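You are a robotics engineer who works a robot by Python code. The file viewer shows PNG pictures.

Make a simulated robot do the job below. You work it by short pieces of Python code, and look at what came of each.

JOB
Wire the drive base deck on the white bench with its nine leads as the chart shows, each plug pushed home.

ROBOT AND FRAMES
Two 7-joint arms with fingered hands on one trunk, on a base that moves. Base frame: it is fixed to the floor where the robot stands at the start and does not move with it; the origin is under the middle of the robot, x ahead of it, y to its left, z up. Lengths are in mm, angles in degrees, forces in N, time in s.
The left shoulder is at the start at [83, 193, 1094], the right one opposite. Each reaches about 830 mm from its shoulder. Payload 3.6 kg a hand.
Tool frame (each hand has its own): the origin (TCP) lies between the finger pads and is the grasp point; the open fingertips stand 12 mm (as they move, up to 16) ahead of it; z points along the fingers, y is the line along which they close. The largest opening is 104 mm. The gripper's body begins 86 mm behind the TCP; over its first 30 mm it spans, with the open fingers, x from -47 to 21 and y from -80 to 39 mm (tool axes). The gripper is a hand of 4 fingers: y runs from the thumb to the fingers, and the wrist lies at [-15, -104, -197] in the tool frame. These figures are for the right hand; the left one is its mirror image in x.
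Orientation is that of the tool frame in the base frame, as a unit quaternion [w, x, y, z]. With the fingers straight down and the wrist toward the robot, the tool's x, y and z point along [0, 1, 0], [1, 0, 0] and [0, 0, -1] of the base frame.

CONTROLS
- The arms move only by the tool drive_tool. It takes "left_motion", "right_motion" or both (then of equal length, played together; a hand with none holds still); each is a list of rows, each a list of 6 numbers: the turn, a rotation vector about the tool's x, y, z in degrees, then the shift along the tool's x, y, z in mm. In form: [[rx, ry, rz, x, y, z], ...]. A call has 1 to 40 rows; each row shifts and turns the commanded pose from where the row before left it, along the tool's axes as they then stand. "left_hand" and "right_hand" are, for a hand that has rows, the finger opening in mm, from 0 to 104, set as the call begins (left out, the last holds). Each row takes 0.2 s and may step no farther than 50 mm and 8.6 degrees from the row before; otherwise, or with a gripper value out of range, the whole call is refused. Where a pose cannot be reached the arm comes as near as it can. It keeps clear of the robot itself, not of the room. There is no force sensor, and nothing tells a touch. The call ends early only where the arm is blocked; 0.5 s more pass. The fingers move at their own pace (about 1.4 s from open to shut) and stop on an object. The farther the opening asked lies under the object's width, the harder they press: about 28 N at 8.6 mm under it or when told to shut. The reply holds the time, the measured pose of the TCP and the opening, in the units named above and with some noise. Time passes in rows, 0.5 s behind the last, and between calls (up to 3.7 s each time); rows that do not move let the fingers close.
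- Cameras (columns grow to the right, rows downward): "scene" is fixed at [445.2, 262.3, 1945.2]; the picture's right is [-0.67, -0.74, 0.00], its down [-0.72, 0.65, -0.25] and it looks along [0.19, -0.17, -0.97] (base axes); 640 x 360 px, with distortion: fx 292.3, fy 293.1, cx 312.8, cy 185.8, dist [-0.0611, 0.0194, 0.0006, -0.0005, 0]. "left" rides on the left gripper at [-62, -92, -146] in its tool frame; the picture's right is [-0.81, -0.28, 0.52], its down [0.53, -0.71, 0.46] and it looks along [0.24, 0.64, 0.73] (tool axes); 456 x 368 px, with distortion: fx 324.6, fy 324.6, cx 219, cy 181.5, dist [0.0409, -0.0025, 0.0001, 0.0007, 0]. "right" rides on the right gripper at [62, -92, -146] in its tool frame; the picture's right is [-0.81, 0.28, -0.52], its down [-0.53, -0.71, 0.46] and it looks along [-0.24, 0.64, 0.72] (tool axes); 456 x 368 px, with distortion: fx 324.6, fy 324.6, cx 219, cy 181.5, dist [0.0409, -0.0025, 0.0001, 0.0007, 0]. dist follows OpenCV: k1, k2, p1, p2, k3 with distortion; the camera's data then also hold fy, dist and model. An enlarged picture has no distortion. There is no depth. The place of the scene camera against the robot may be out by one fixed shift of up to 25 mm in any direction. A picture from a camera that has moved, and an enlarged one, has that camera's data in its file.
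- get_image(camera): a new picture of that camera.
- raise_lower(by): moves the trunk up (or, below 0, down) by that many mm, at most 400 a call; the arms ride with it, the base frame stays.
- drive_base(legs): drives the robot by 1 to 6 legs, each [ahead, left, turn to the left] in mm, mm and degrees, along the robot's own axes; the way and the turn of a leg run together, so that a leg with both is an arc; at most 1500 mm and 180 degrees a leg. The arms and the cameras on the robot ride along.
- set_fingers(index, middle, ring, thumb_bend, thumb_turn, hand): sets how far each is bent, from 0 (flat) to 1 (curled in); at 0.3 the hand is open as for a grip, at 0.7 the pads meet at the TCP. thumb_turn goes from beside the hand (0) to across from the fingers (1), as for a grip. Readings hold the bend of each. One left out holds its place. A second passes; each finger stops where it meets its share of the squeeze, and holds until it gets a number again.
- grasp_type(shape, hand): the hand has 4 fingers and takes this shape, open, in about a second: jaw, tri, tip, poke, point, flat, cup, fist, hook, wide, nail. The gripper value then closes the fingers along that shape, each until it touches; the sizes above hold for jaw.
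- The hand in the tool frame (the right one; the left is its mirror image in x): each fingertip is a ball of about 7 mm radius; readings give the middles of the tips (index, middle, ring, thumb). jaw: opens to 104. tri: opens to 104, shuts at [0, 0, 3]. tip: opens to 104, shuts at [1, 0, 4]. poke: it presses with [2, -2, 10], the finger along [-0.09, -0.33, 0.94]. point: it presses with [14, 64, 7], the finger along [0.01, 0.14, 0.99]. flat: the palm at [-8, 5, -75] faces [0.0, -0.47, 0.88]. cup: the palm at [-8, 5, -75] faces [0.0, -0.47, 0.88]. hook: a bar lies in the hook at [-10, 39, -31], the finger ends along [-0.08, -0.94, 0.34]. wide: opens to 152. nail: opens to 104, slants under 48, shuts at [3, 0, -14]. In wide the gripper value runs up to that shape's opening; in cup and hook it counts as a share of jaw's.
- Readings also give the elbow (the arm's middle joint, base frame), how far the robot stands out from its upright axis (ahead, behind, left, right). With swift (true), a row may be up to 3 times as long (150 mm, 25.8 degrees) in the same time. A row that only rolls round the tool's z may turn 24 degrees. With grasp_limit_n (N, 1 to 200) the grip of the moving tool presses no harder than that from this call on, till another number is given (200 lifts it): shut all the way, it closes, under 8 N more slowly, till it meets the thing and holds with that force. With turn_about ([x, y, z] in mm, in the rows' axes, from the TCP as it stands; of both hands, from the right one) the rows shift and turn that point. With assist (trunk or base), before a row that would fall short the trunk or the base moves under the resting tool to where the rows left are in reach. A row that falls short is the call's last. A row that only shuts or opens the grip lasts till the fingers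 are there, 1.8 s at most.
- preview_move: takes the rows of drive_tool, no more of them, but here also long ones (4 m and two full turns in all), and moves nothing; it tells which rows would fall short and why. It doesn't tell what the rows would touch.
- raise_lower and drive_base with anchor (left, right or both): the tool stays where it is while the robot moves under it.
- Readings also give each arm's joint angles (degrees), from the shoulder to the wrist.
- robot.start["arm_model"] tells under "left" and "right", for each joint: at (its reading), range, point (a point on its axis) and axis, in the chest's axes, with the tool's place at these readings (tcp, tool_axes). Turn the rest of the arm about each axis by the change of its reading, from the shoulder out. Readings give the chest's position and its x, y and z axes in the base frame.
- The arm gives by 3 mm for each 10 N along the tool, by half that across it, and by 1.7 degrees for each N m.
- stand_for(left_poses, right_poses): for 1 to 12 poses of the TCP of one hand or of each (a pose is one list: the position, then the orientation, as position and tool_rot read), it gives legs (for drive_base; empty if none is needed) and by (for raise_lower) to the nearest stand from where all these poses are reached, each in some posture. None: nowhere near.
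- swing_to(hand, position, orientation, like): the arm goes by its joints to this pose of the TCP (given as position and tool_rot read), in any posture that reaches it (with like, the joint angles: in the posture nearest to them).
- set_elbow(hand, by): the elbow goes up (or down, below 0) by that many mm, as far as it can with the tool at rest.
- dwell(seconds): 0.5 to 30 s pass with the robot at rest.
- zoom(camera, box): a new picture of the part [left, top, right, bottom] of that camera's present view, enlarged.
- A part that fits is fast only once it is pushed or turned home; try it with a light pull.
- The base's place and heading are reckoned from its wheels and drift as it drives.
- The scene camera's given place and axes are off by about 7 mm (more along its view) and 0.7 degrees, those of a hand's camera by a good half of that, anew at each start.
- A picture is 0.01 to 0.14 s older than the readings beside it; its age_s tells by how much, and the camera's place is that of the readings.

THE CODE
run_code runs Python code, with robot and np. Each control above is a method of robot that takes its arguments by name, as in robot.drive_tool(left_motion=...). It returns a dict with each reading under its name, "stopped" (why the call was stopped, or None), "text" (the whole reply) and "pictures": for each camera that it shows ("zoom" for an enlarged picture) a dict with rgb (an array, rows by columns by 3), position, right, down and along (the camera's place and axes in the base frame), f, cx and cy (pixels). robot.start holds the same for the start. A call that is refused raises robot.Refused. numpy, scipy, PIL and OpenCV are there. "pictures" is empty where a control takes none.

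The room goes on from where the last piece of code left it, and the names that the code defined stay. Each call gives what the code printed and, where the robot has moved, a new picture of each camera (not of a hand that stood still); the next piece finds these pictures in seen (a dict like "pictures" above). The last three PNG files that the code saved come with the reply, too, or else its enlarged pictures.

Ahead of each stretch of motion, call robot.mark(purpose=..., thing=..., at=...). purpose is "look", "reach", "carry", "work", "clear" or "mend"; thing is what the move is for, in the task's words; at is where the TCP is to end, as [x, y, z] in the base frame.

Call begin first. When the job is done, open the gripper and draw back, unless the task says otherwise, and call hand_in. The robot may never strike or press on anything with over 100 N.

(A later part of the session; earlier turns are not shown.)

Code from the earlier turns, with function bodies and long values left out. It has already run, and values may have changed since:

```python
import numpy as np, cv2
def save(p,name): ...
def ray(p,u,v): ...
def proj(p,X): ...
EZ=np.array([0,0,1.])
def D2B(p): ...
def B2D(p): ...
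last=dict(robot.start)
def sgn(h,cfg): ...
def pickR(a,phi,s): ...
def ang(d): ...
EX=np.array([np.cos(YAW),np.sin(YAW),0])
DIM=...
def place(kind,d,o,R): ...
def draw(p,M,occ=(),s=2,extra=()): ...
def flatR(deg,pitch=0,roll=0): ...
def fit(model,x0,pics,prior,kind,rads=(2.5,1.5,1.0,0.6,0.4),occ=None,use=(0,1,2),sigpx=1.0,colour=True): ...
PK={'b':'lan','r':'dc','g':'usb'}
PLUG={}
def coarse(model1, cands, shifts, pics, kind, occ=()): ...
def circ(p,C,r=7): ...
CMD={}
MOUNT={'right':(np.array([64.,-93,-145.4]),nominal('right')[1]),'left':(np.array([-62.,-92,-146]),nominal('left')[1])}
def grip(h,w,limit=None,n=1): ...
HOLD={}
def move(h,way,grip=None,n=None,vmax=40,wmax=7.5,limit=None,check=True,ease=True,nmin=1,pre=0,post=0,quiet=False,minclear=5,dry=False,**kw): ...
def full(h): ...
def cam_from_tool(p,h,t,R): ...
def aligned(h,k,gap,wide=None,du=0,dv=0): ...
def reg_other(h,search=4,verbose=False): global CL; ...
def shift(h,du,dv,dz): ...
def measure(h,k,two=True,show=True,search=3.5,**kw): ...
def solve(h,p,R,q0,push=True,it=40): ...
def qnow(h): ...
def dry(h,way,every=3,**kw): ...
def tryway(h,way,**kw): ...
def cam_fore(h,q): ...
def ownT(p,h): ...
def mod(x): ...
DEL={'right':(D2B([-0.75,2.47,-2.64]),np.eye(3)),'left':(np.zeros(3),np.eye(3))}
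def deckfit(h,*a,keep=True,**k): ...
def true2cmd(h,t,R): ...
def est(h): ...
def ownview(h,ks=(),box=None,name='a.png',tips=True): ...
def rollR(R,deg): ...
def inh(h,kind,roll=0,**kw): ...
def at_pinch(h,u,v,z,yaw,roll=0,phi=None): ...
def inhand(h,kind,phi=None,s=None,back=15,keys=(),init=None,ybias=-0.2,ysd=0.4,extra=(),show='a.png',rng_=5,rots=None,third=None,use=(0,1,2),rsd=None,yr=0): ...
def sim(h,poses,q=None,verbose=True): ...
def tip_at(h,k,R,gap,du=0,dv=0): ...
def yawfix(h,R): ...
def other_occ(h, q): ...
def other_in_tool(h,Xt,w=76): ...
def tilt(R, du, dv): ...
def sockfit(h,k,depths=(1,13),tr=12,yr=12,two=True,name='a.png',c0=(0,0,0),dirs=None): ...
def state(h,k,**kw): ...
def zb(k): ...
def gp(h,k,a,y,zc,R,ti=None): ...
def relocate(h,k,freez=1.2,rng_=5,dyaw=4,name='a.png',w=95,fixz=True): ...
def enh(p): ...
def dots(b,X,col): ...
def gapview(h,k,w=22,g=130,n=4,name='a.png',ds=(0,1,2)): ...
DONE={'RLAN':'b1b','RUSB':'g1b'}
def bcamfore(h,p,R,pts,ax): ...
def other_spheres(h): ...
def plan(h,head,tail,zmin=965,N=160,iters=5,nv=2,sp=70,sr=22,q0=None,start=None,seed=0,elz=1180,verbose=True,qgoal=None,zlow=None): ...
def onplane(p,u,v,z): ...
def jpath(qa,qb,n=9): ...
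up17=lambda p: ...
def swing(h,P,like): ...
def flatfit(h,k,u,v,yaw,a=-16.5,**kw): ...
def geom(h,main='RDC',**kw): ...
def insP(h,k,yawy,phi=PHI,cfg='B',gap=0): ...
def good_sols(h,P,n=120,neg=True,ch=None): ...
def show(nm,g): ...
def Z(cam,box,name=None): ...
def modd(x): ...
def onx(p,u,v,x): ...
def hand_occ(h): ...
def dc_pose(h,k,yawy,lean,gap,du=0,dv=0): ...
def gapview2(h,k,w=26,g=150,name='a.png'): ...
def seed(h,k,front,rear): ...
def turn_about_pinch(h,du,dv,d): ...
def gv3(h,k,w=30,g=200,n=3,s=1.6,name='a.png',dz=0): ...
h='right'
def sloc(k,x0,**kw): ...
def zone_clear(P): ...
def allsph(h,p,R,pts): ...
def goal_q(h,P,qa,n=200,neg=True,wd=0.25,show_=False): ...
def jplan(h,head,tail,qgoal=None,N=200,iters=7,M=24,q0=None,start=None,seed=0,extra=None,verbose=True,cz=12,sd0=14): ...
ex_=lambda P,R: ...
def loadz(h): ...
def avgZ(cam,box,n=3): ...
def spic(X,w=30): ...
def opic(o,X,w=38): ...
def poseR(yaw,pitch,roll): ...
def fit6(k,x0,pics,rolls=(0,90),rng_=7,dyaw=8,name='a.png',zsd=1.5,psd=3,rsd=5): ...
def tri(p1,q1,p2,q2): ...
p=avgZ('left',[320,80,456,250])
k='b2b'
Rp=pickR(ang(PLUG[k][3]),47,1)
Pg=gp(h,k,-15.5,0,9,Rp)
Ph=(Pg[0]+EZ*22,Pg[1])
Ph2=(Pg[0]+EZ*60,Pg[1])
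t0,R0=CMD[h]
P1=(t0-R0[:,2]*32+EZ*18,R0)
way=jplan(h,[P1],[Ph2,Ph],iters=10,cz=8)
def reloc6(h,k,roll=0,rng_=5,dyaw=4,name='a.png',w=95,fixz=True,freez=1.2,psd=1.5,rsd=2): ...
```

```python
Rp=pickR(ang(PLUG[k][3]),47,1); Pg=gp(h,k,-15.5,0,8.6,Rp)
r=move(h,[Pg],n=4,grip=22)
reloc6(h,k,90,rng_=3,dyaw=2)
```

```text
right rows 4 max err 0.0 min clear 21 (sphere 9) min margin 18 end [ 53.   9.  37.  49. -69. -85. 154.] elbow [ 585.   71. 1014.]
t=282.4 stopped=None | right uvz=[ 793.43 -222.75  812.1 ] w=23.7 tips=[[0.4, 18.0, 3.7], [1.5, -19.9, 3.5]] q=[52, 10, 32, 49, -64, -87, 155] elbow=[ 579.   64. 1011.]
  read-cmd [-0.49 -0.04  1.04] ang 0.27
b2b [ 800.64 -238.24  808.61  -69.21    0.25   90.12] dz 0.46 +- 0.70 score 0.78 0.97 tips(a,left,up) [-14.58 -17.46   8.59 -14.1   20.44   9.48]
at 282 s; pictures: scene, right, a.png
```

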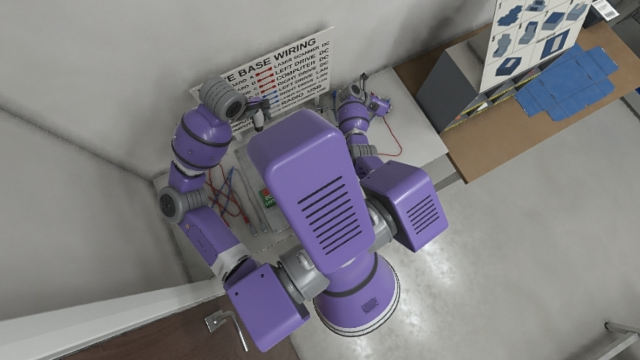

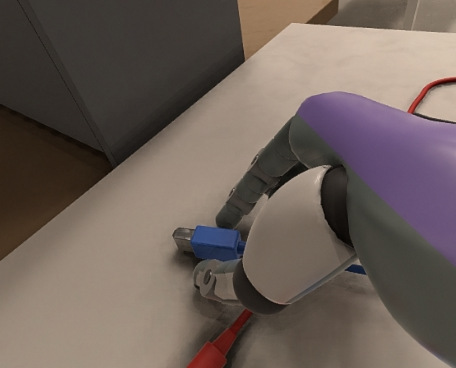

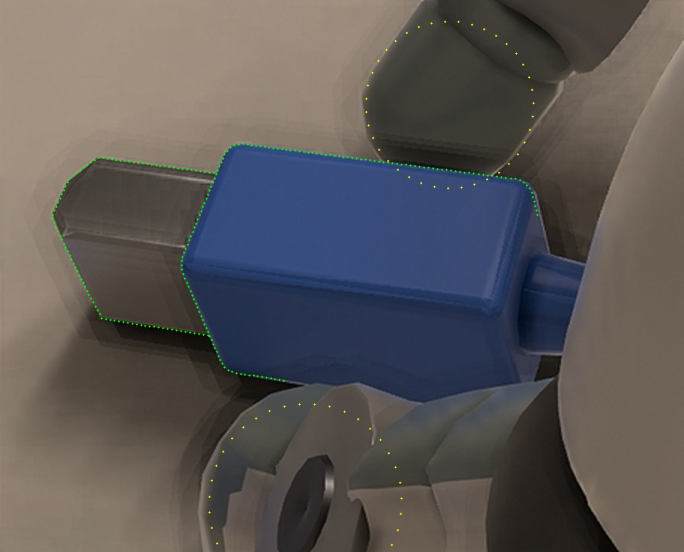

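```python
y=B2D(CMD[h][1][:,1]); a=B2D(ang(PLUG[k][3])); d=y*1.2-a*0.7
r=move(h,[shift(h,d[0],d[1],0)],grip=3,limit=200,n=1,post=4)
robot.mark(purpose='carry',thing='blue lead plug to COMPUTER G',at=list(map(float,insP(h,'G',90,47)[0])))
r=move(h,[shift(h,-3,3,24)],n=3)
inh(h,'lan',roll=90,phi=47,back=15)
```

```text
right rows 1 max err 0.0 min clear 21 (sphere 9) min margin 18 end [ 52.  10.  34.  49. -65. -87. 154.] elbow [ 581.   66. 1011.]
t=283.9 stopped=None | right uvz=[ 792.07 -222.27  810.7 ] w=8.4 tips=[[0.7, 10.0, 3.9], [0.8, -11.4, 2.6]] q=[52, 10, 32, 50, -64, -88, 154] elbow=[ 580.   62. 1011.]
  read-cmd [-0.48  0.21 -0.36] ang 0.23
right rows 3 max err 0.0 min clear 29 (sphere 9) min margin 20 end [ 51.   7.  36.  58. -67. -89. 148.] elbow [ 576.   79. 1006.]
t=285.3 stopped=None | right uvz=[ 789.2 -219.5  835.1] w=8.9 tips=[[0.7, 10.0, 3.9], [0.6, -13.2, 3.8]] q=[50, 9, 32, 58, -64, -91, 149] elbow=[ 572.   69. 1004.]
  read-cmd [-0.36 -0.01  0.04] ang 0.17
inhand x [ 0.07 -0.25 -0.43 89.84 -0.52 -2.71] inl 0.94 tip [21.22 -3.17 22.79] centre-mid [-0.25 -0.43] back 15.1
  tips in plug axes [-15.56   0.47 -11.83 -14.6    0.39  11.35]
at 285 s; pictures: scene, right, a.png
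```

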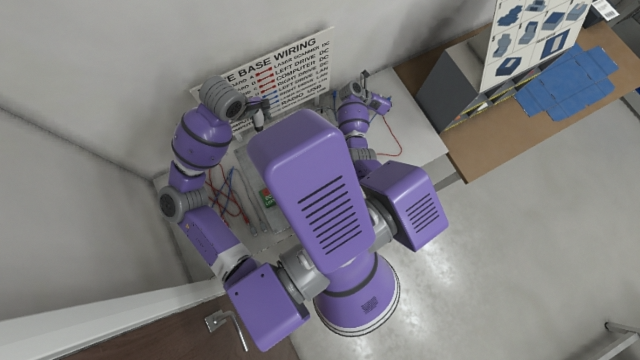

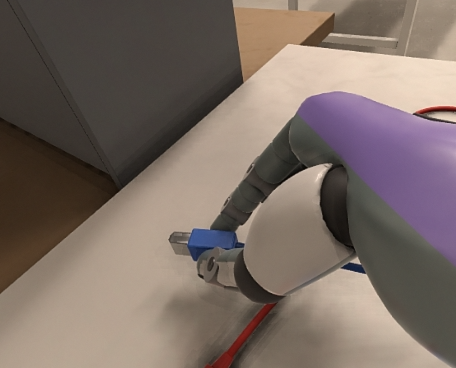

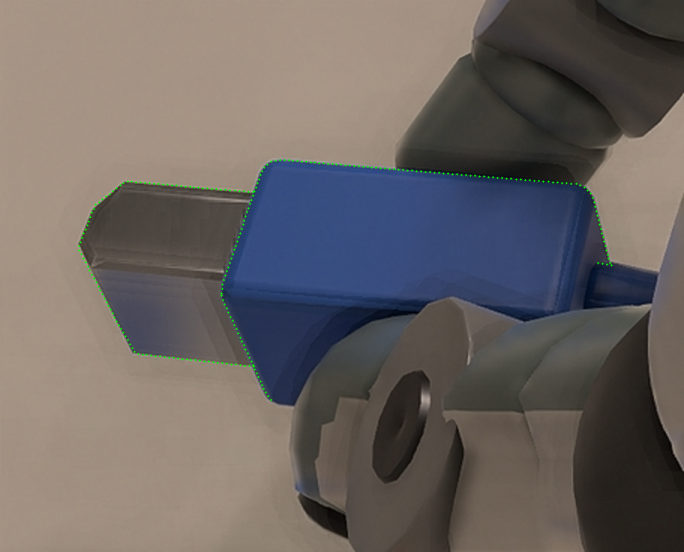

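```python
k='G'; DEL[h]=(D2B([1,1,1.5]),DEL[h][1])
for w in (EX,-EX): print(B2D(aligned(h,k,16,wide=w)[1][:,1]))
WIDE=EX if B2D(aligned(h,k,16,wide=EX)[1][:,1])[1]>0 else -EX
Pv=aligned(h,k,16,wide=WIDE); Pv2=(Pv[0]+D2B([0,22,60]),Pv[1])
show('hover',good_sols(h,Pv))
ex_=lambda P,R:np.maximum(0,np.linalg.norm(P-[678,168,900],axis=2)-430).max(1)*.3+np.maximum(0,P[:,:,0]-800).max(1)*.1
way=jplan(h,[],[Pv2,Pv],iters=12,extra=ex_,cz=8); dry(h,way,every=2)
```

```text
[0.   1.   0.05]
[-0.   -1.    0.05]
   hover [   8.    4.    7.  123.   46.  -69. -102.] m21 cl50 el[361.  82. 943.]
cost 49.4 pen(marg,sing,clear,cords,other,body,cam) [1.9 0.  0.  0.7 0.  0.  0. ] from [ 51.   8.  34.  58. -65. -90. 149.] to [ 43.  62. -52. 131.  26. -36. -24.]
right rows 35 max err 0.0 min clear 35 (sphere 10) min margin 13 end [ 34.  61. -51. 123.  22. -25. -27.] elbow [ 479. -141. 1093.]
[ 793. -219.  849.] [ 49.   8.  32.  62. -65. -90. 143.] 0.0 42 [ 569.   77. 1000.]
[ 805. -214.  893.] [ 46.   6.  29.  75. -66. -89. 125.] 0.0 51 [555.  84. 990.]
[ 816. -205.  930.] [ 43.   6.  26.  85. -65. -87. 107.] 0.0 48 [541.  85. 982.]
[ 821. -175.  960.] [ 39.   5.  21.  95. -63. -86.  91.] 0.0 35 [522.  90. 971.]
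[ 824. -142.  981.] [ 35.   5.  16. 104. -61. -85.  78.] 0.0 53 [502.  89. 963.]
[ 824. -105.  994.] [ 31.   6.  10. 112. -57. -85.  65.] 0.0 77 [482.  85. 956.]
[ 822.  -67. 1002.] [ 27.   8.   4. 119. -54. -84.  54.] 0.0 83 [463.  76. 951.]
[ 821.  -27. 1002.] [ 23.  10.  -1. 124. -50. -83.  45.] 0.0 93 [446.  64. 949.]
[ 821.   13. 1000.] [ 21.  13.  -7. 127. -45. -81.  37.] 0.0 100 [433.  50. 950.]
[821.  54. 992.] [ 19.  17. -12. 129. -40. -78.  30.] 0.0 99 [426.  33. 953.]
[822.  95. 980.] [ 19.  21. -17. 130. -34. -74.  23.] 0.0 99 [424.  14. 958.]
[822. 134. 966.] [ 19.  25. -22. 130. -26. -70.  17.] 0.0 100 [429.  -8. 967.]
[818. 169. 952.] [ 21.  31. -27. 130. -18. -64.  11.] 0.0 106 [439. -31. 980.]
[811. 196. 940.] [ 24.  37. -32. 129.  -9. -58.   4.] 0.0 103 [453. -57. 998.]
[801. 215. 934.] [ 28.  44. -37. 129.   2. -52.  -4.] 0.0 104 [ 470.  -85. 1024.]
[786. 224. 934.] [ 33.  53. -43. 130.  14. -44. -14.] 0.0 105 [ 486. -113. 1060.]
[769. 222. 938.] [ 39.  61. -50. 131.  26. -35. -26.] 0.0 103 [ 494. -140. 1101.]
[770. 203. 885.] [ 34.  61. -51. 123.  22. -25. -27.] 0.0 50 [ 479. -141. 1093.]
every row is in reach
at 285 s; pictures: scene
```

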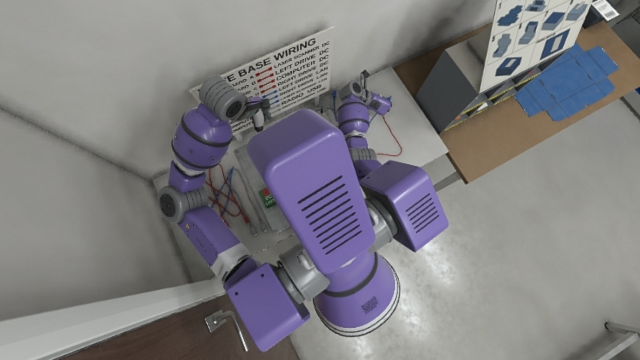

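```python
Pv2=(Pv[0]+D2B([4,14,60]),Pv[1])
way=jplan(h,[],[Pv2,Pv],iters=12,extra=ex_,cz=8,qgoal=np.array([14,22,-10,128,42,-62,-72.])); dry(h,way,every=3)
```

```text
cost 49.9 pen(marg,sing,clear,cords,other,body,cam) [0.9 0.  0.  0.  0.  0.  0. ] from [ 51.   8.  34.  58. -65. -90. 149.] to [ 15.  27.  -7. 131.  44. -61. -72.]
right rows 36 max err 0.0 min clear 44 (sphere 6) min margin 12 end [ 18.  51. -30. 123.  38. -32. -53.] elbow [ 437. -116. 1045.]
[ 792. -224.  850.] [ 50.   8.  33.  62. -65. -90. 142.] 0.0 44 [ 570.   73. 1001.]
[ 800. -227.  909.] [ 46.   8.  32.  81. -62. -89. 109.] 0.0 68 [553.  75. 990.]
[ 803. -206.  939.] [ 41.   7.  30.  96. -53. -87.  82.] 0.0 70 [533.  77. 978.]
[ 801. -180.  955.] [ 36.   8.  30. 107. -39. -87.  58.] 0.0 78 [508.  68. 967.]
[ 799. -154.  967.] [ 30.  12.  30. 116. -21. -87.  40.] 0.0 83 [479.  46. 961.]
[ 801. -125.  977.] [ 23.  17.  29. 122.  -3. -84.  27.] 0.0 102 [445.  14. 962.]
[809. -87. 985.] [ 17.  23.  27. 125.  13. -77.  16.] 0.0 124 [417. -21. 972.]
[818. -38. 987.] [ 12.  30.  22. 127.  24. -68.   5.] 0.0 94 [401. -54. 988.]
[824.  20. 984.] [ 10.  37.  13. 128.  30. -60.  -6.] 0.0 89 [ 401.  -82. 1008.]
[821.  85. 974.] [ 12.  44.   2. 129.  34. -52. -19.] 0.0 98 [ 413. -103. 1027.]
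[799. 162. 963.] [ 17.  47. -13. 131.  35. -48. -32.] 0.0 129 [ 434. -108. 1036.]
[773. 217. 941.] [ 23.  51. -27. 130.  39. -43. -48.] 0.0 106 [ 456. -114. 1048.]
every row is in reach
at 285 s; pictures: scene
```

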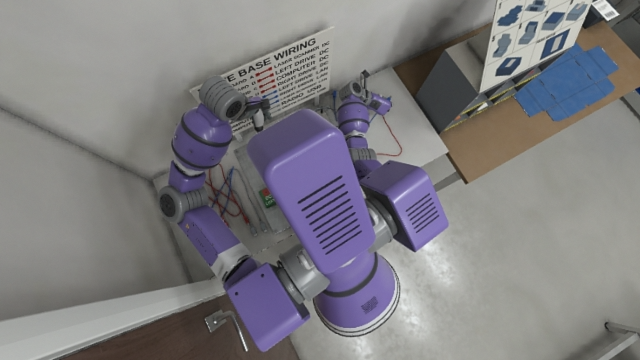

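```python
r=move(h,way[:-1])
save(cv2.resize(full('left')['rgb'],None,fx=2,fy=2,interpolation=cv2.INTER_CUBIC),'b.png')
```

```text
right rows 35 max err 0.0 min clear 44 (sphere 6) min margin 13 end [ 24.  50. -27. 131.  39. -44. -48.] elbow [ 457. -113. 1047.]
t=292.6 stopped=None | right uvz=[775.51 216.61 944.4 ] w=8.6 tips=[[0.7, 10.0, 3.9], [2.0, -11.8, 2.7]] q=[27, 54, -32, 131, 37, -42, -44] elbow=[ 468. -125. 1062.]
  read-cmd [ 1.37 -0.48 -0.37] ang 0.36
at 293 s; pictures: scene, right, b.png
```

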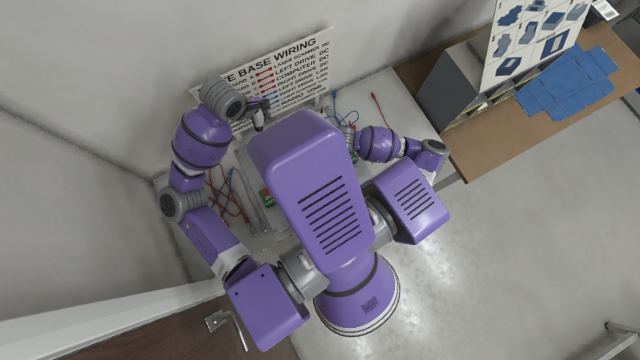

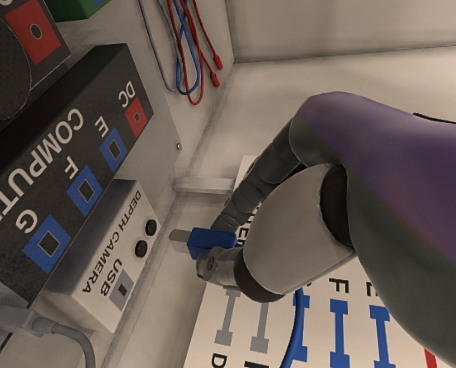

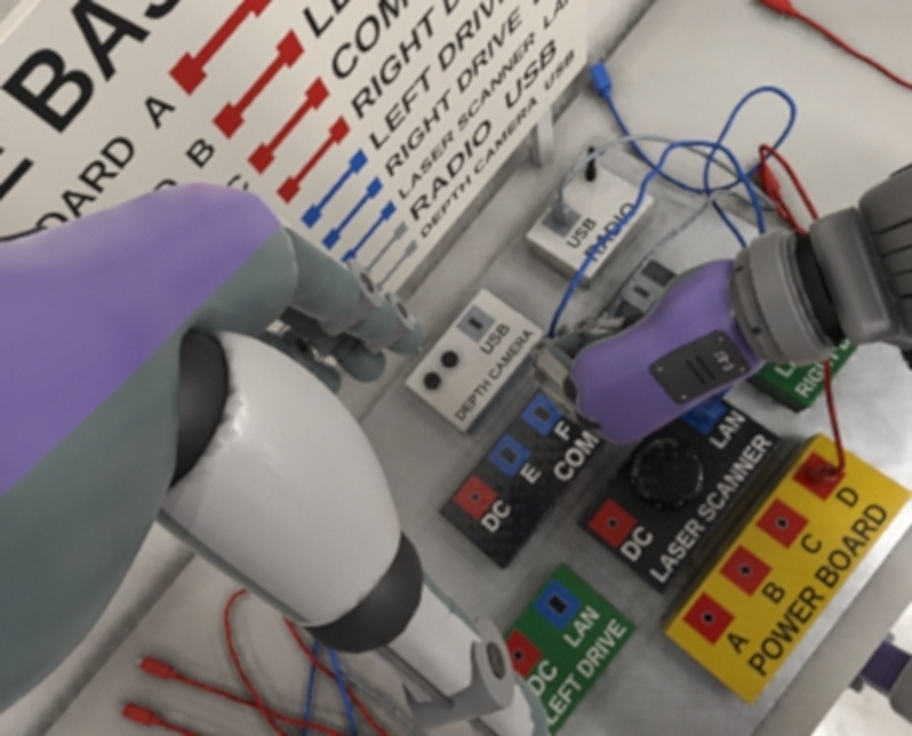

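```python
dry(h,[Pv,aligned(h,k,-17,wide=WIDE)],every=1,vmax=15)
```

```text
right rows 8 max err 0.0 min clear 19 (sphere 9) min margin 14 end [ 21.  51. -36. 118.  34. -26. -50.] elbow [ 443. -116. 1046.]
[773. 214. 938.] [ 26.  54. -31. 130.  37. -40. -44.] 0.0 103 [ 463. -124. 1062.]
[772. 210. 926.] [ 24.  55. -32. 129.  36. -37. -45.] 0.0 91 [ 458. -126. 1063.]
[771. 207. 913.] [ 23.  55. -32. 127.  36. -35. -45.] 0.0 78 [ 453. -127. 1062.]
[770. 204. 899.] [ 22.  54. -33. 125.  35. -33. -46.] 0.0 64 [ 450. -126. 1060.]
[770. 203. 886.] [ 21.  54. -34. 123.  35. -31. -47.] 0.0 51 [ 447. -124. 1056.]
[770. 203. 872.] [ 21.  53. -35. 121.  34. -29. -49.] 0.0 38 [ 445. -121. 1052.]
[770. 203. 859.] [ 21.  52. -36. 119.  34. -27. -49.] 0.0 26 [ 444. -118. 1048.]
[770. 203. 852.] [ 21.  51. -36. 118.  34. -26. -50.] 0.0 19 [ 443. -116. 1046.]
every row is in reach
at 294 s; pictures: scene
```

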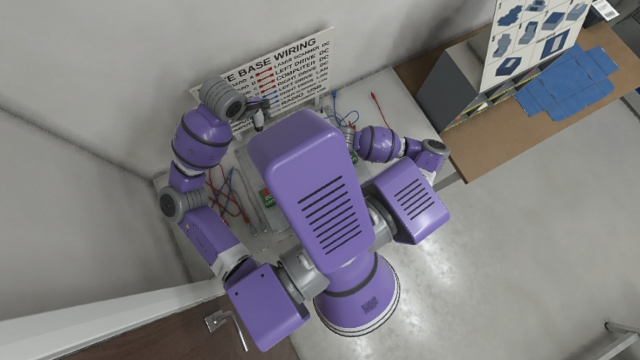

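```python
r=move(h,[aligned(h,k,12,wide=WIDE)],n=5)
e=measure(h,k,two=False); print(B2D(DEL[h][0]))
save(cv2.resize(full('left')['rgb'],None,fx=2,fy=2,interpolation=cv2.INTER_CUBIC),'b.png')
```

```text
right rows 5 max err 0.0 min clear 46 (sphere 9) min margin 14 end [ 21.  53. -34. 122.  34. -30. -48.] elbow [ 446. -123. 1055.]
t=295.8 stopped=None | right uvz=[770.14 200.89 880.  ] w=9.6 tips=[[0.7, 10.0, 3.9], [2.0, -11.8, 2.7]] q=[20, 53, -33, 122, 35, -30, -49] elbow=[ 446. -123. 1051.]
  read-cmd [-0.01 -2.2  -0.77] ang 0.27
deck: true-cmd [ 1.18 -0.99  0.12] true-read [1.18 1.21 0.89] rot [-0.2   0.09  0.07] [] sd [0.04 0.02 0.03] SDC:9/35,0/24 SLAN:11/35,0/32 CDC:48/48,24/24 E:47/48,32/32 F:34/48,32/32 G:35/48,32/32 H:41/48,0/32 DUSB:19/27,12/23
  TIP rel G [ 0.18 -2.23 10.63] front z 23.56 tilt u,v -0.0 -0.5 yaw 0.1
inhand x [ 0.39 -0.71  0.37 90.69  1.72 -0.77] inl 0.77 tip [22.37 -1.99 22.25] centre-mid [-0.71  0.38] back 15.4
  TIP rel G [-1.   -1.03 10.22] front z 23.13 tilt u,v -2.3 1.5 yaw -0.7
[ 1.18 -0.99  0.12]
at 296 s; pictures: scene, right, a.png, b.png
```

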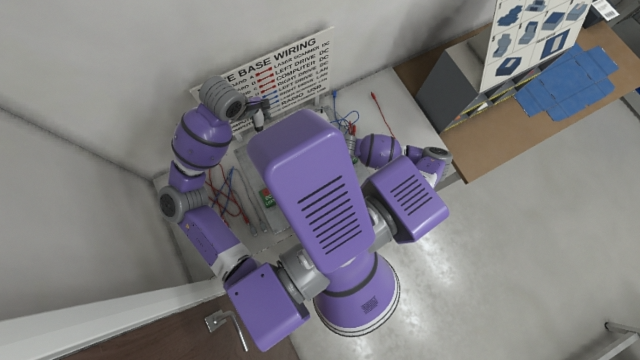

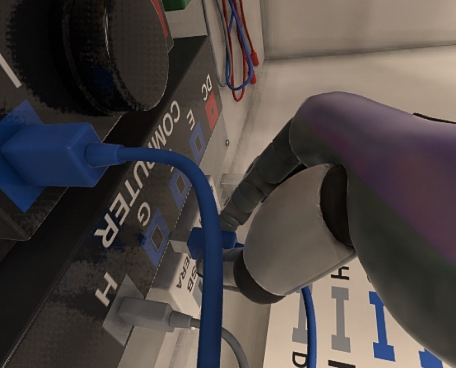

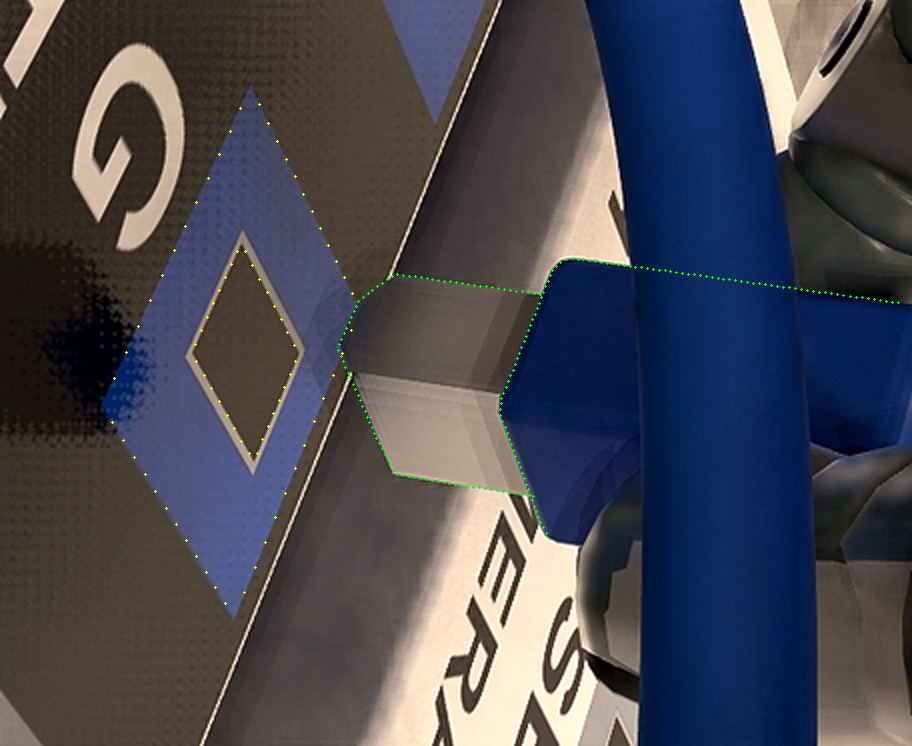

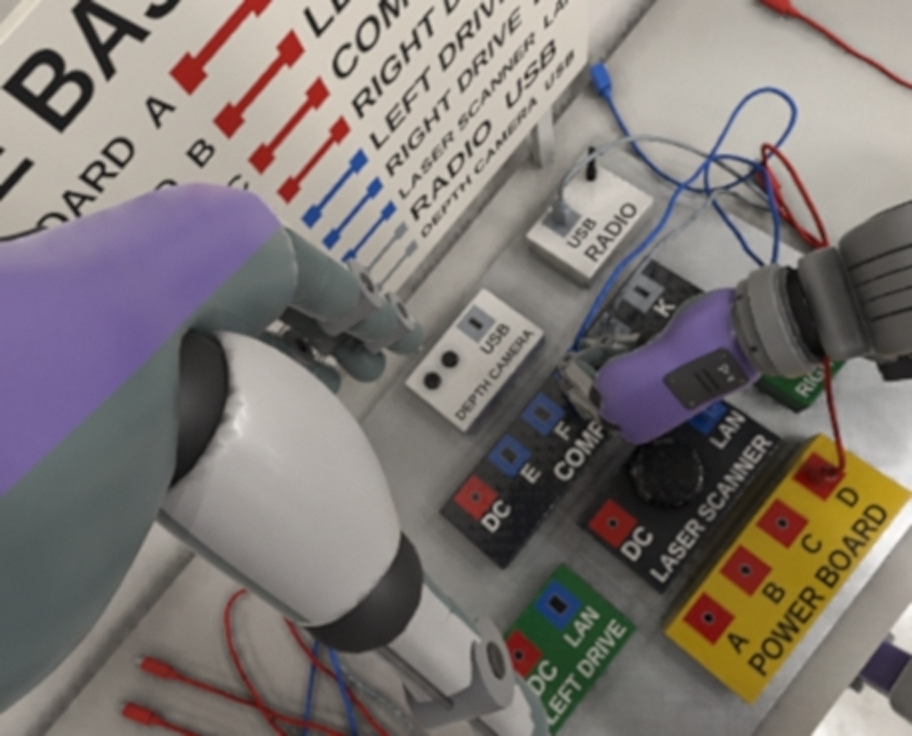

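```python
robot.mark(purpose='work',thing='blue lead plug into COMPUTER G',at=list(map(float,aligned(h,k,-12.9,wide=WIDE)[0])))
r=move(h,[shift(h,1.0,1.0,-9)],n=3)
e=measure(h,k,two=False); print(B2D(DEL[h][0]))
```

```text
right rows 3 max err 0.0 min clear 38 (sphere 9) min margin 22 end [ 21.  52. -34. 121.  35. -29. -49.] elbow [ 445. -119. 1048.]
t=296.8 stopped=None | right uvz=[771.9  203.71 870.4 ] w=9.6 tips=[[0.7, 10.0, 3.9], [2.0, -11.8, 2.7]] q=[21, 52, -34, 121, 34, -30, -49] elbow=[ 443. -119. 1047.]
  read-cmd [ 0.75 -0.37 -1.37] ang 0.21
deck: true-cmd [1.53 0.75 0.96] true-read [0.78 1.12 2.32] rot [-0.27  0.06  0.03] [] sd [0.04 0.02 0.03] SDC:2/32,0/24 SLAN:13/40,0/32 CDC:48/48,24/24 E:38/48,32/32 F:39/48,32/32 G:29/40,19/24 H:41/48,0/32 DUSB:26/26,23/23
  TIP rel G [0.32 1.66 2.06] front z 14.96 tilt u,v -2.3 1.4 yaw -0.7
inhand x [ 0.86 -0.27  1.18 91.46  1.32 -0.4 ] inl 0.86 tip [22.03 -1.37 23.31] centre-mid [-0.27  1.2 ] back 15.8
  TIP rel G [1.32 2.3  1.6 ] front z 14.50 tilt u,v -1.9 1.8 yaw -1.5
[1.53 0.75 0.96]
at 297 s; pictures: scene, right, a.png
```

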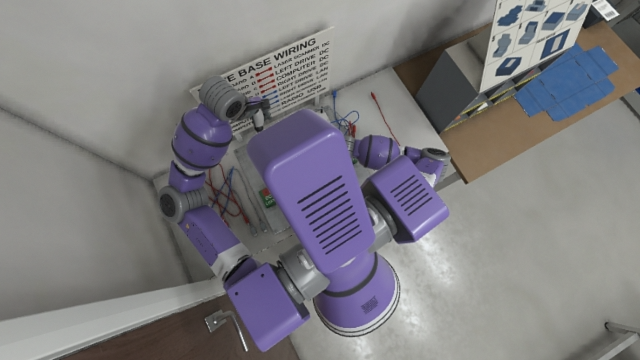

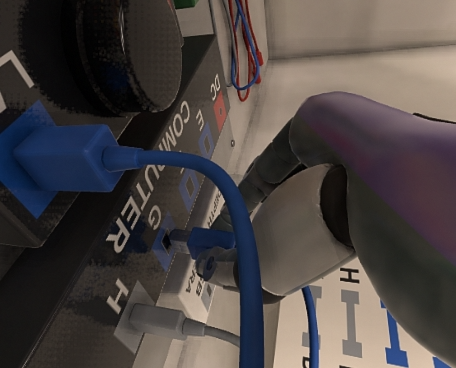

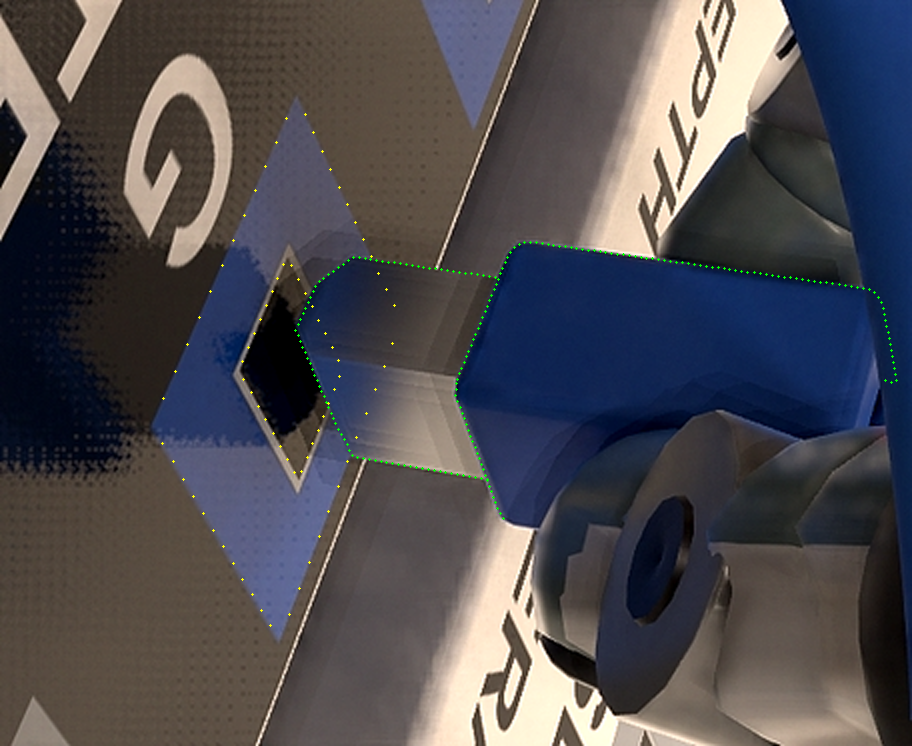

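```python
r=move(h,[shift(h,-0.8,-1.7,-0.7),shift(h,-0.8,-1.7,-6.5)],n=3,vmax=3)
print(loadz(h)); state(h,k,depths=(1,7),two=False,c0=(0,0,0),tr=6,yr=6)
```

```text
right rows 3 max err 0.0 min clear 32 (sphere 9) min margin 23 end [ 20.  52. -34. 120.  35. -28. -50.] elbow [ 443. -119. 1047.]
t=297.9 stopped=None | right uvz=[771.39 202.45 865.7 ] w=9.9 tips=[[0.7, 10.0, 3.9], [0.2, -13.1, 2.4]] q=[20, 52, -34, 120, 34, -28, -50] elbow=[ 443. -118. 1048.]
  read-cmd [1.05 0.06 0.43] ang 0.36
[-0.43 -0.52 -0.53]
deck: true-cmd [1.06 1.3  2.17] true-read [0.02 1.24 1.74] rot [-0.15  0.16  0.16] [] sd [0.04 0.02 0.02] SDC:0/32,0/24 SLAN:24/48,0/32 CDC:48/48,24/24 E:34/48,32/32 F:42/48,32/32 G:28/39,16/18 H:41/48,1/32
  TIP rel G [ 0.05  1.18 -3.69] front z 9.22 tilt u,v -1.9 1.8 yaw -1.5
in G: off -0.6 -0.3 depth 2.71 (of 12.9) tilt -1.6 0.3 yaw 0.4 inl 0.95 tips in plug axes [-15.32   0.69 -11.86 -15.9   -0.29  11.26]
at 298 s; pictures: scene, right, a.png
```

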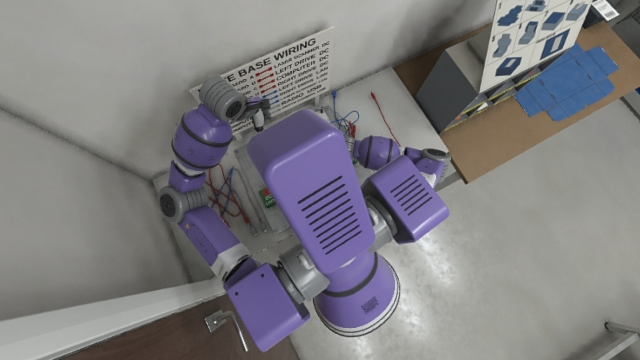

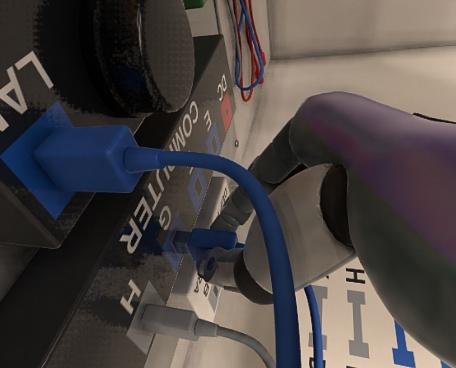

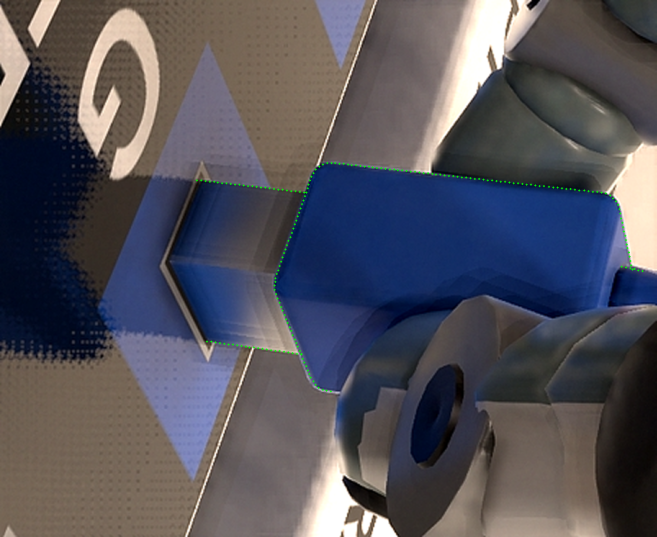

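```python
r=move(h,[shift(h,0.4,-1.6,-12)],n=4,vmax=4)
print(loadz(h)); state(h,k,depths=(6,13.5),two=False,tr=9,yr=6)
```

```text
right rows 4 max err 0.0 min clear 21 (sphere 9) min margin 24 end [ 20.  52. -36. 118.  35. -26. -51.] elbow [ 443. -117. 1046.]
t=299.2 stopped=None | right uvz=[770.53 200.16 858.9 ] w=8.7 tips=[[0.7, 10.0, 3.9], [-0.3, -11.4, 1.0]] q=[20, 52, -35, 119, 34, -26, -50] elbow=[ 441. -118. 1048.]
  read-cmd [-0.21 -0.62  5.63] ang 0.46
[ 0.99  0.34 -5.59]
deck: true-cmd [1.26 2.08 7.07] true-read [1.47 2.7  1.44] rot [-0.11  0.08  0.06] [] sd [0.04 0.02 0.02] SDC:0/32,0/24 SLAN:24/48,0/32 CDC:48/48,24/24 E:32/48,22/32 F:46/48,32/32 G:31/37,4/11 H:41/48,0/32
  TIP rel G [ 0.08 -1.01 -9.81] front z 3.11 tilt u,v -1.3 0.5 yaw 0.6
in G: off -0.1 -0.2 depth 8.80 (of 12.9) tilt -3.8 -0.0 yaw 0.4 inl 0.81 tips in plug axes [-14.45   0.22 -10.82 -16.14  -1.48  10.66]
at 299 s; pictures: scene, right, a.png
```

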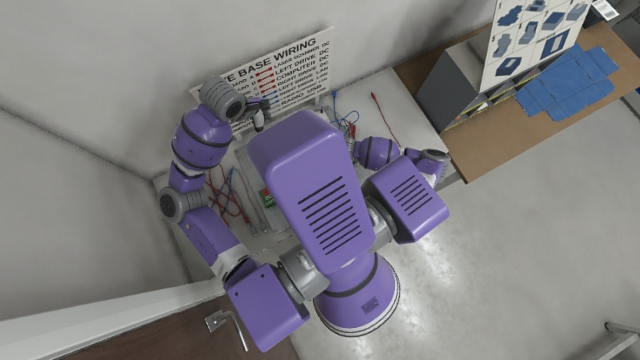

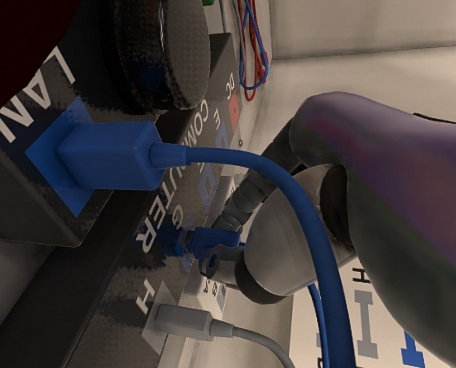

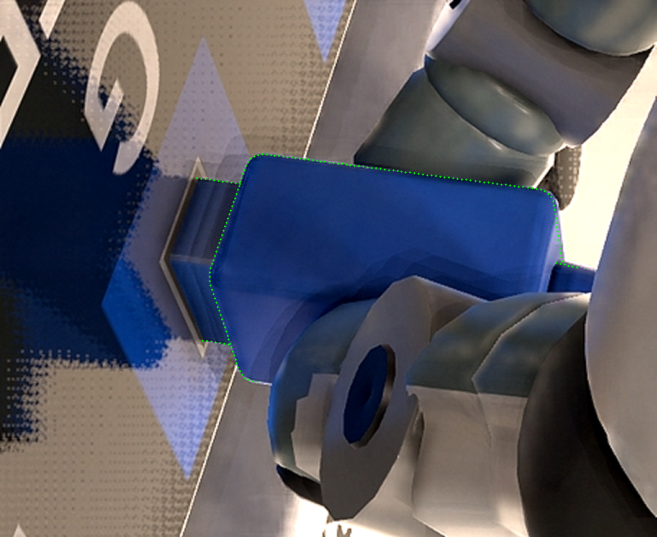

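```python
r=move(h,[shift(h,-1.5,0,-0.5),shift(h,-1.6,0,-3.5)],n=3,vmax=3)
print(loadz(h)); state(h,k,depths=(7,13.5),two=False,tr=9,yr=6)
```

```text
right rows 3 max err 0.0 min clear 17 (sphere 9) min margin 26 end [ 20.  51. -36. 118.  34. -26. -51.] elbow [ 441. -117. 1044.]
t=300.0 stopped=None | right uvz=[768.18 200.9  854.5 ] w=8.6 tips=[[0.7, 10.0, 3.9], [1.4, -11.1, 1.9]] q=[20, 52, -35, 118, 34, -26, -51] elbow=[ 441. -117. 1047.]
  read-cmd [-0.97  0.12  4.73] ang 0.46
[ 1.72 -0.55 -4.42]
deck: true-cmd [1.28 1.73 6.77] true-read [2.25 1.61 2.03] rot [-0.12  0.05  0.08] [] sd [0.05 0.02 0.02] SDC:0/32,0/24 SLAN:24/48,0/32 CDC:48/48,24/24 E:32/48,26/32 F:44/48,32/32 G:26/32 H:41/48,1/32
  TIP rel G [ -2.19  -0.57 -12.59] front z 0.31 tilt u,v -3.7 -0.0 yaw 0.4
in G: off -0.1 -0.2 depth 12.85 (of 12.9) tilt 0.1 0.8 yaw -1.6 inl 0.88 tips in plug axes [-14.49  -0.43 -10.67 -14.74  -1.78  10.5 ]
at 300 s; pictures: scene, right, a.png
```

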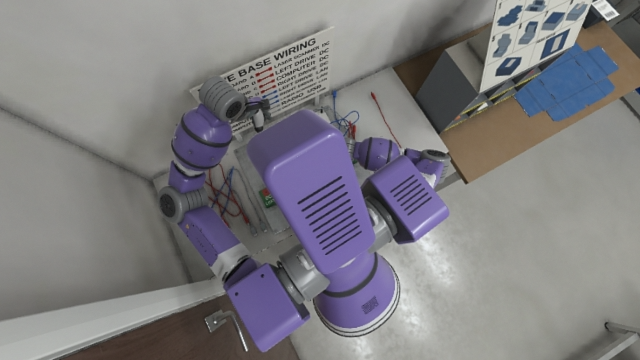

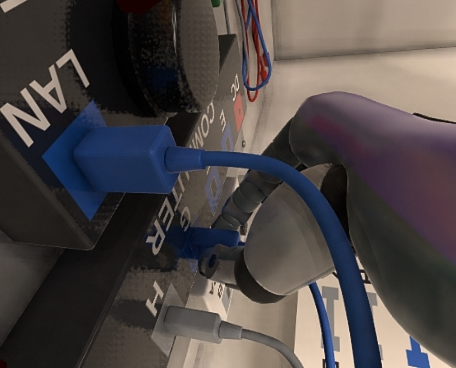

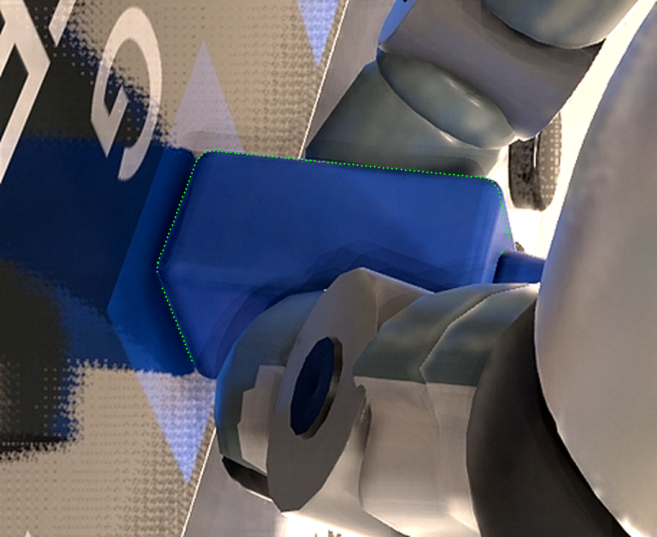

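```python
r=move(h,[shift(h,-1.2,0.3,9.5)],n=3)
print(loadz(h)); state(h,k,depths=(9,13.5),two=False,tr=6,yr=6,name='c.png')
gv3(h,'SLAN',w=60,g=160,s=1.5,dz=3,name='a.png'); gv3(h,'H',w=24,g=200,s=1.5,dz=3,name='b.png')
```

```text
right rows 3 max err 0.0 min clear 20 (sphere 9) min margin 25 end [ 20.  52. -35. 119.  34. -27. -50.] elbow [ 441. -119. 1047.]
t=301.0 stopped=None | right uvz=[769.37 199.45 857.8 ] w=7.9 tips=[[3.2, 10.1, 3.1], [2.8, -10.9, 2.1]] q=[20, 52, -35, 119, 34, -27, -50] elbow=[ 438. -118. 1048.]
  read-cmd [ 1.43 -1.63 -1.47] ang 0.19
[-0.86  1.17  1.6 ]
deck: true-cmd [2.19 0.72 0.09] true-read [0.76 2.35 1.56] rot [-0.18  0.06  0.01] [] sd [0.05 0.02 0.02] SDC:0/33,0/24 SLAN:14/48,0/32 CDC:48/48,24/24 E:33/48,27/32 F:44/48,32/32 G:32/34,0/9 H:41/48,1/32
  TIP rel G [ -0.57  -0.85 -10.03] front z 2.89 tilt u,v -0.3 0.6 yaw -1.7
in G: off -0.1 -0.1 depth 12.65 (of 12.9) tilt 2.6 1.3 yaw -0.8 inl 0.81 tips in plug axes [-15.85  -2.16 -10.08 -16.49  -2.34  10.94]
at 301 s; pictures: scene, c.png, a.png, b.png
```

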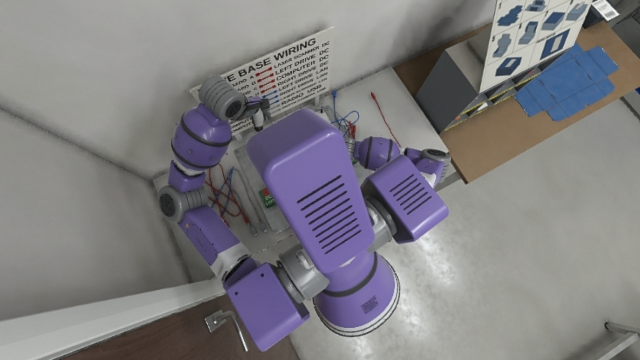

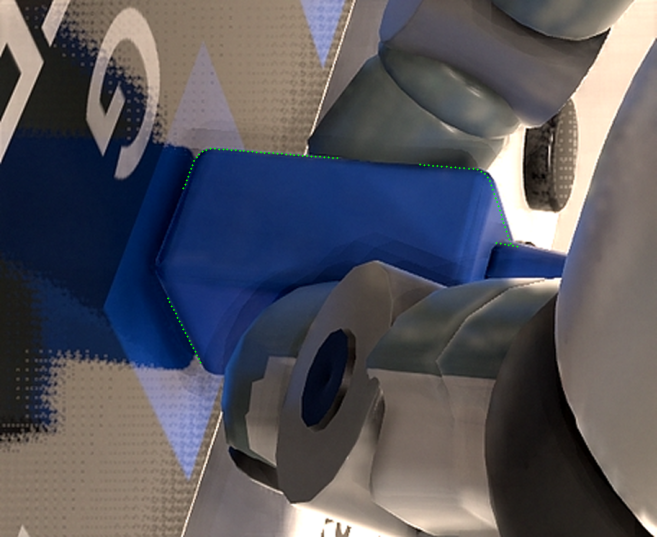

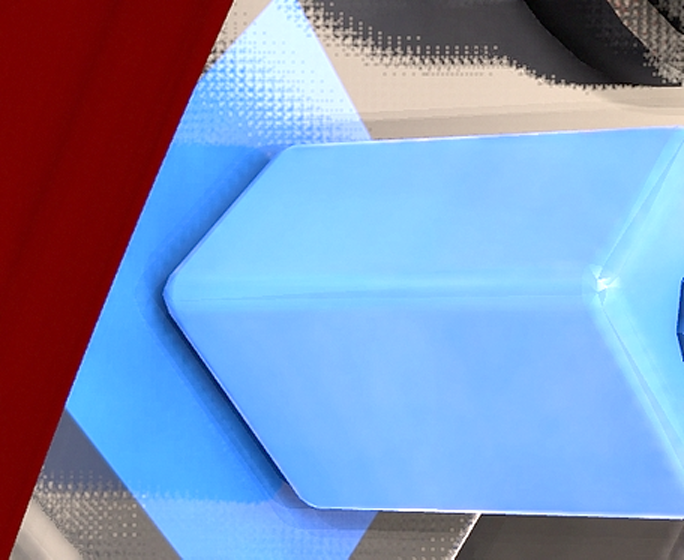

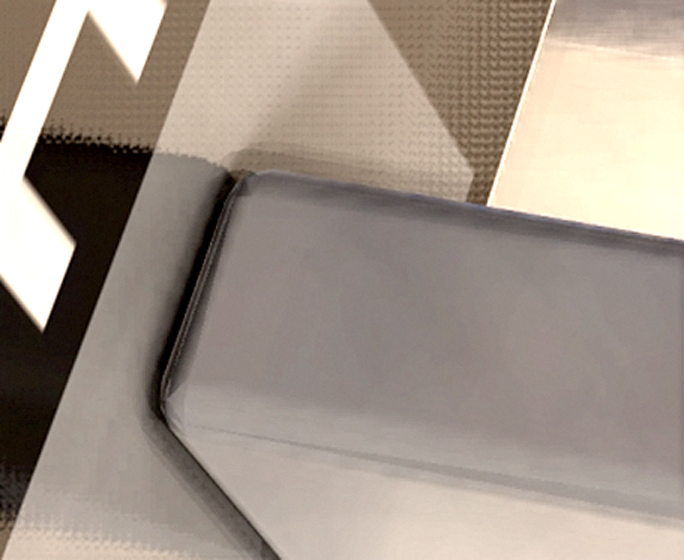

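```python
robot.mark(purpose='clear',thing='blue lead plug in COMPUTER G',at=list(map(float,shift(h,-20,0,70)[0])))
r=move(h,[shift(h,1.0,-0.8,-2.5)],n=1,quiet=True)
r=grip(h,24); HOLD[h]=None; DONE['G']='b2b'
reg_other(h)
X=D2B([942,-52,806])
pics=[spic(X),opic('left',X)]
res=fit6('b1a',[952,-58,-28],pics,rolls=(0,45,90,135),rng_=8,psd=8,rsd=12,zsd=3)
p=avgZ('left',[280,10,440,150]); save(cv2.resize(p['rgb'],None,fx=2.2,fy=2.2,interpolation=cv2.INTER_CUBIC),'b.png')
p=avgZ('scene',[320,85,390,145]); save(cv2.resize(p['rgb'],None,fx=2,fy=2,interpolation=cv2.INTER_CUBIC),'c.png')
```

```text
right rows 1 max err 0.0 min clear 23 (sphere 9) min margin 25 end [ 20.  52. -35. 119.  34. -27. -50.] elbow [ 442. -119. 1047.]
t=301.5 stopped=None
  read-cmd [ 0.69 -0.66  0.73] ang 0.32
t=303.0 stopped=None | right uvz=[768.28 198.86 856.7 ] w=26.3 tips=[[-0.7, 19.4, 3.8], [-0.3, -19.6, 2.2]] q=[20, 52, -35, 119, 34, -27, -50] elbow=[ 440. -117. 1047.]
b1a roll 0 [949.2  -53.78 810.95 -32.48  -0.13   0.41] score 0.32 0.41
b1a roll 45 [947.96 -52.42 812.51 -30.02  -1.92  48.26] score 0.23 0.18
b1a roll 90 [948.6  -55.56 808.92 -33.    -0.55  89.87] score 0.59 0.77
b1a roll 135 [948.18 -51.7  813.62 -32.98  -1.7  129.06] score 0.25 0.29
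at 303 s; pictures: scene, right, a.png, b.png, c.png
```

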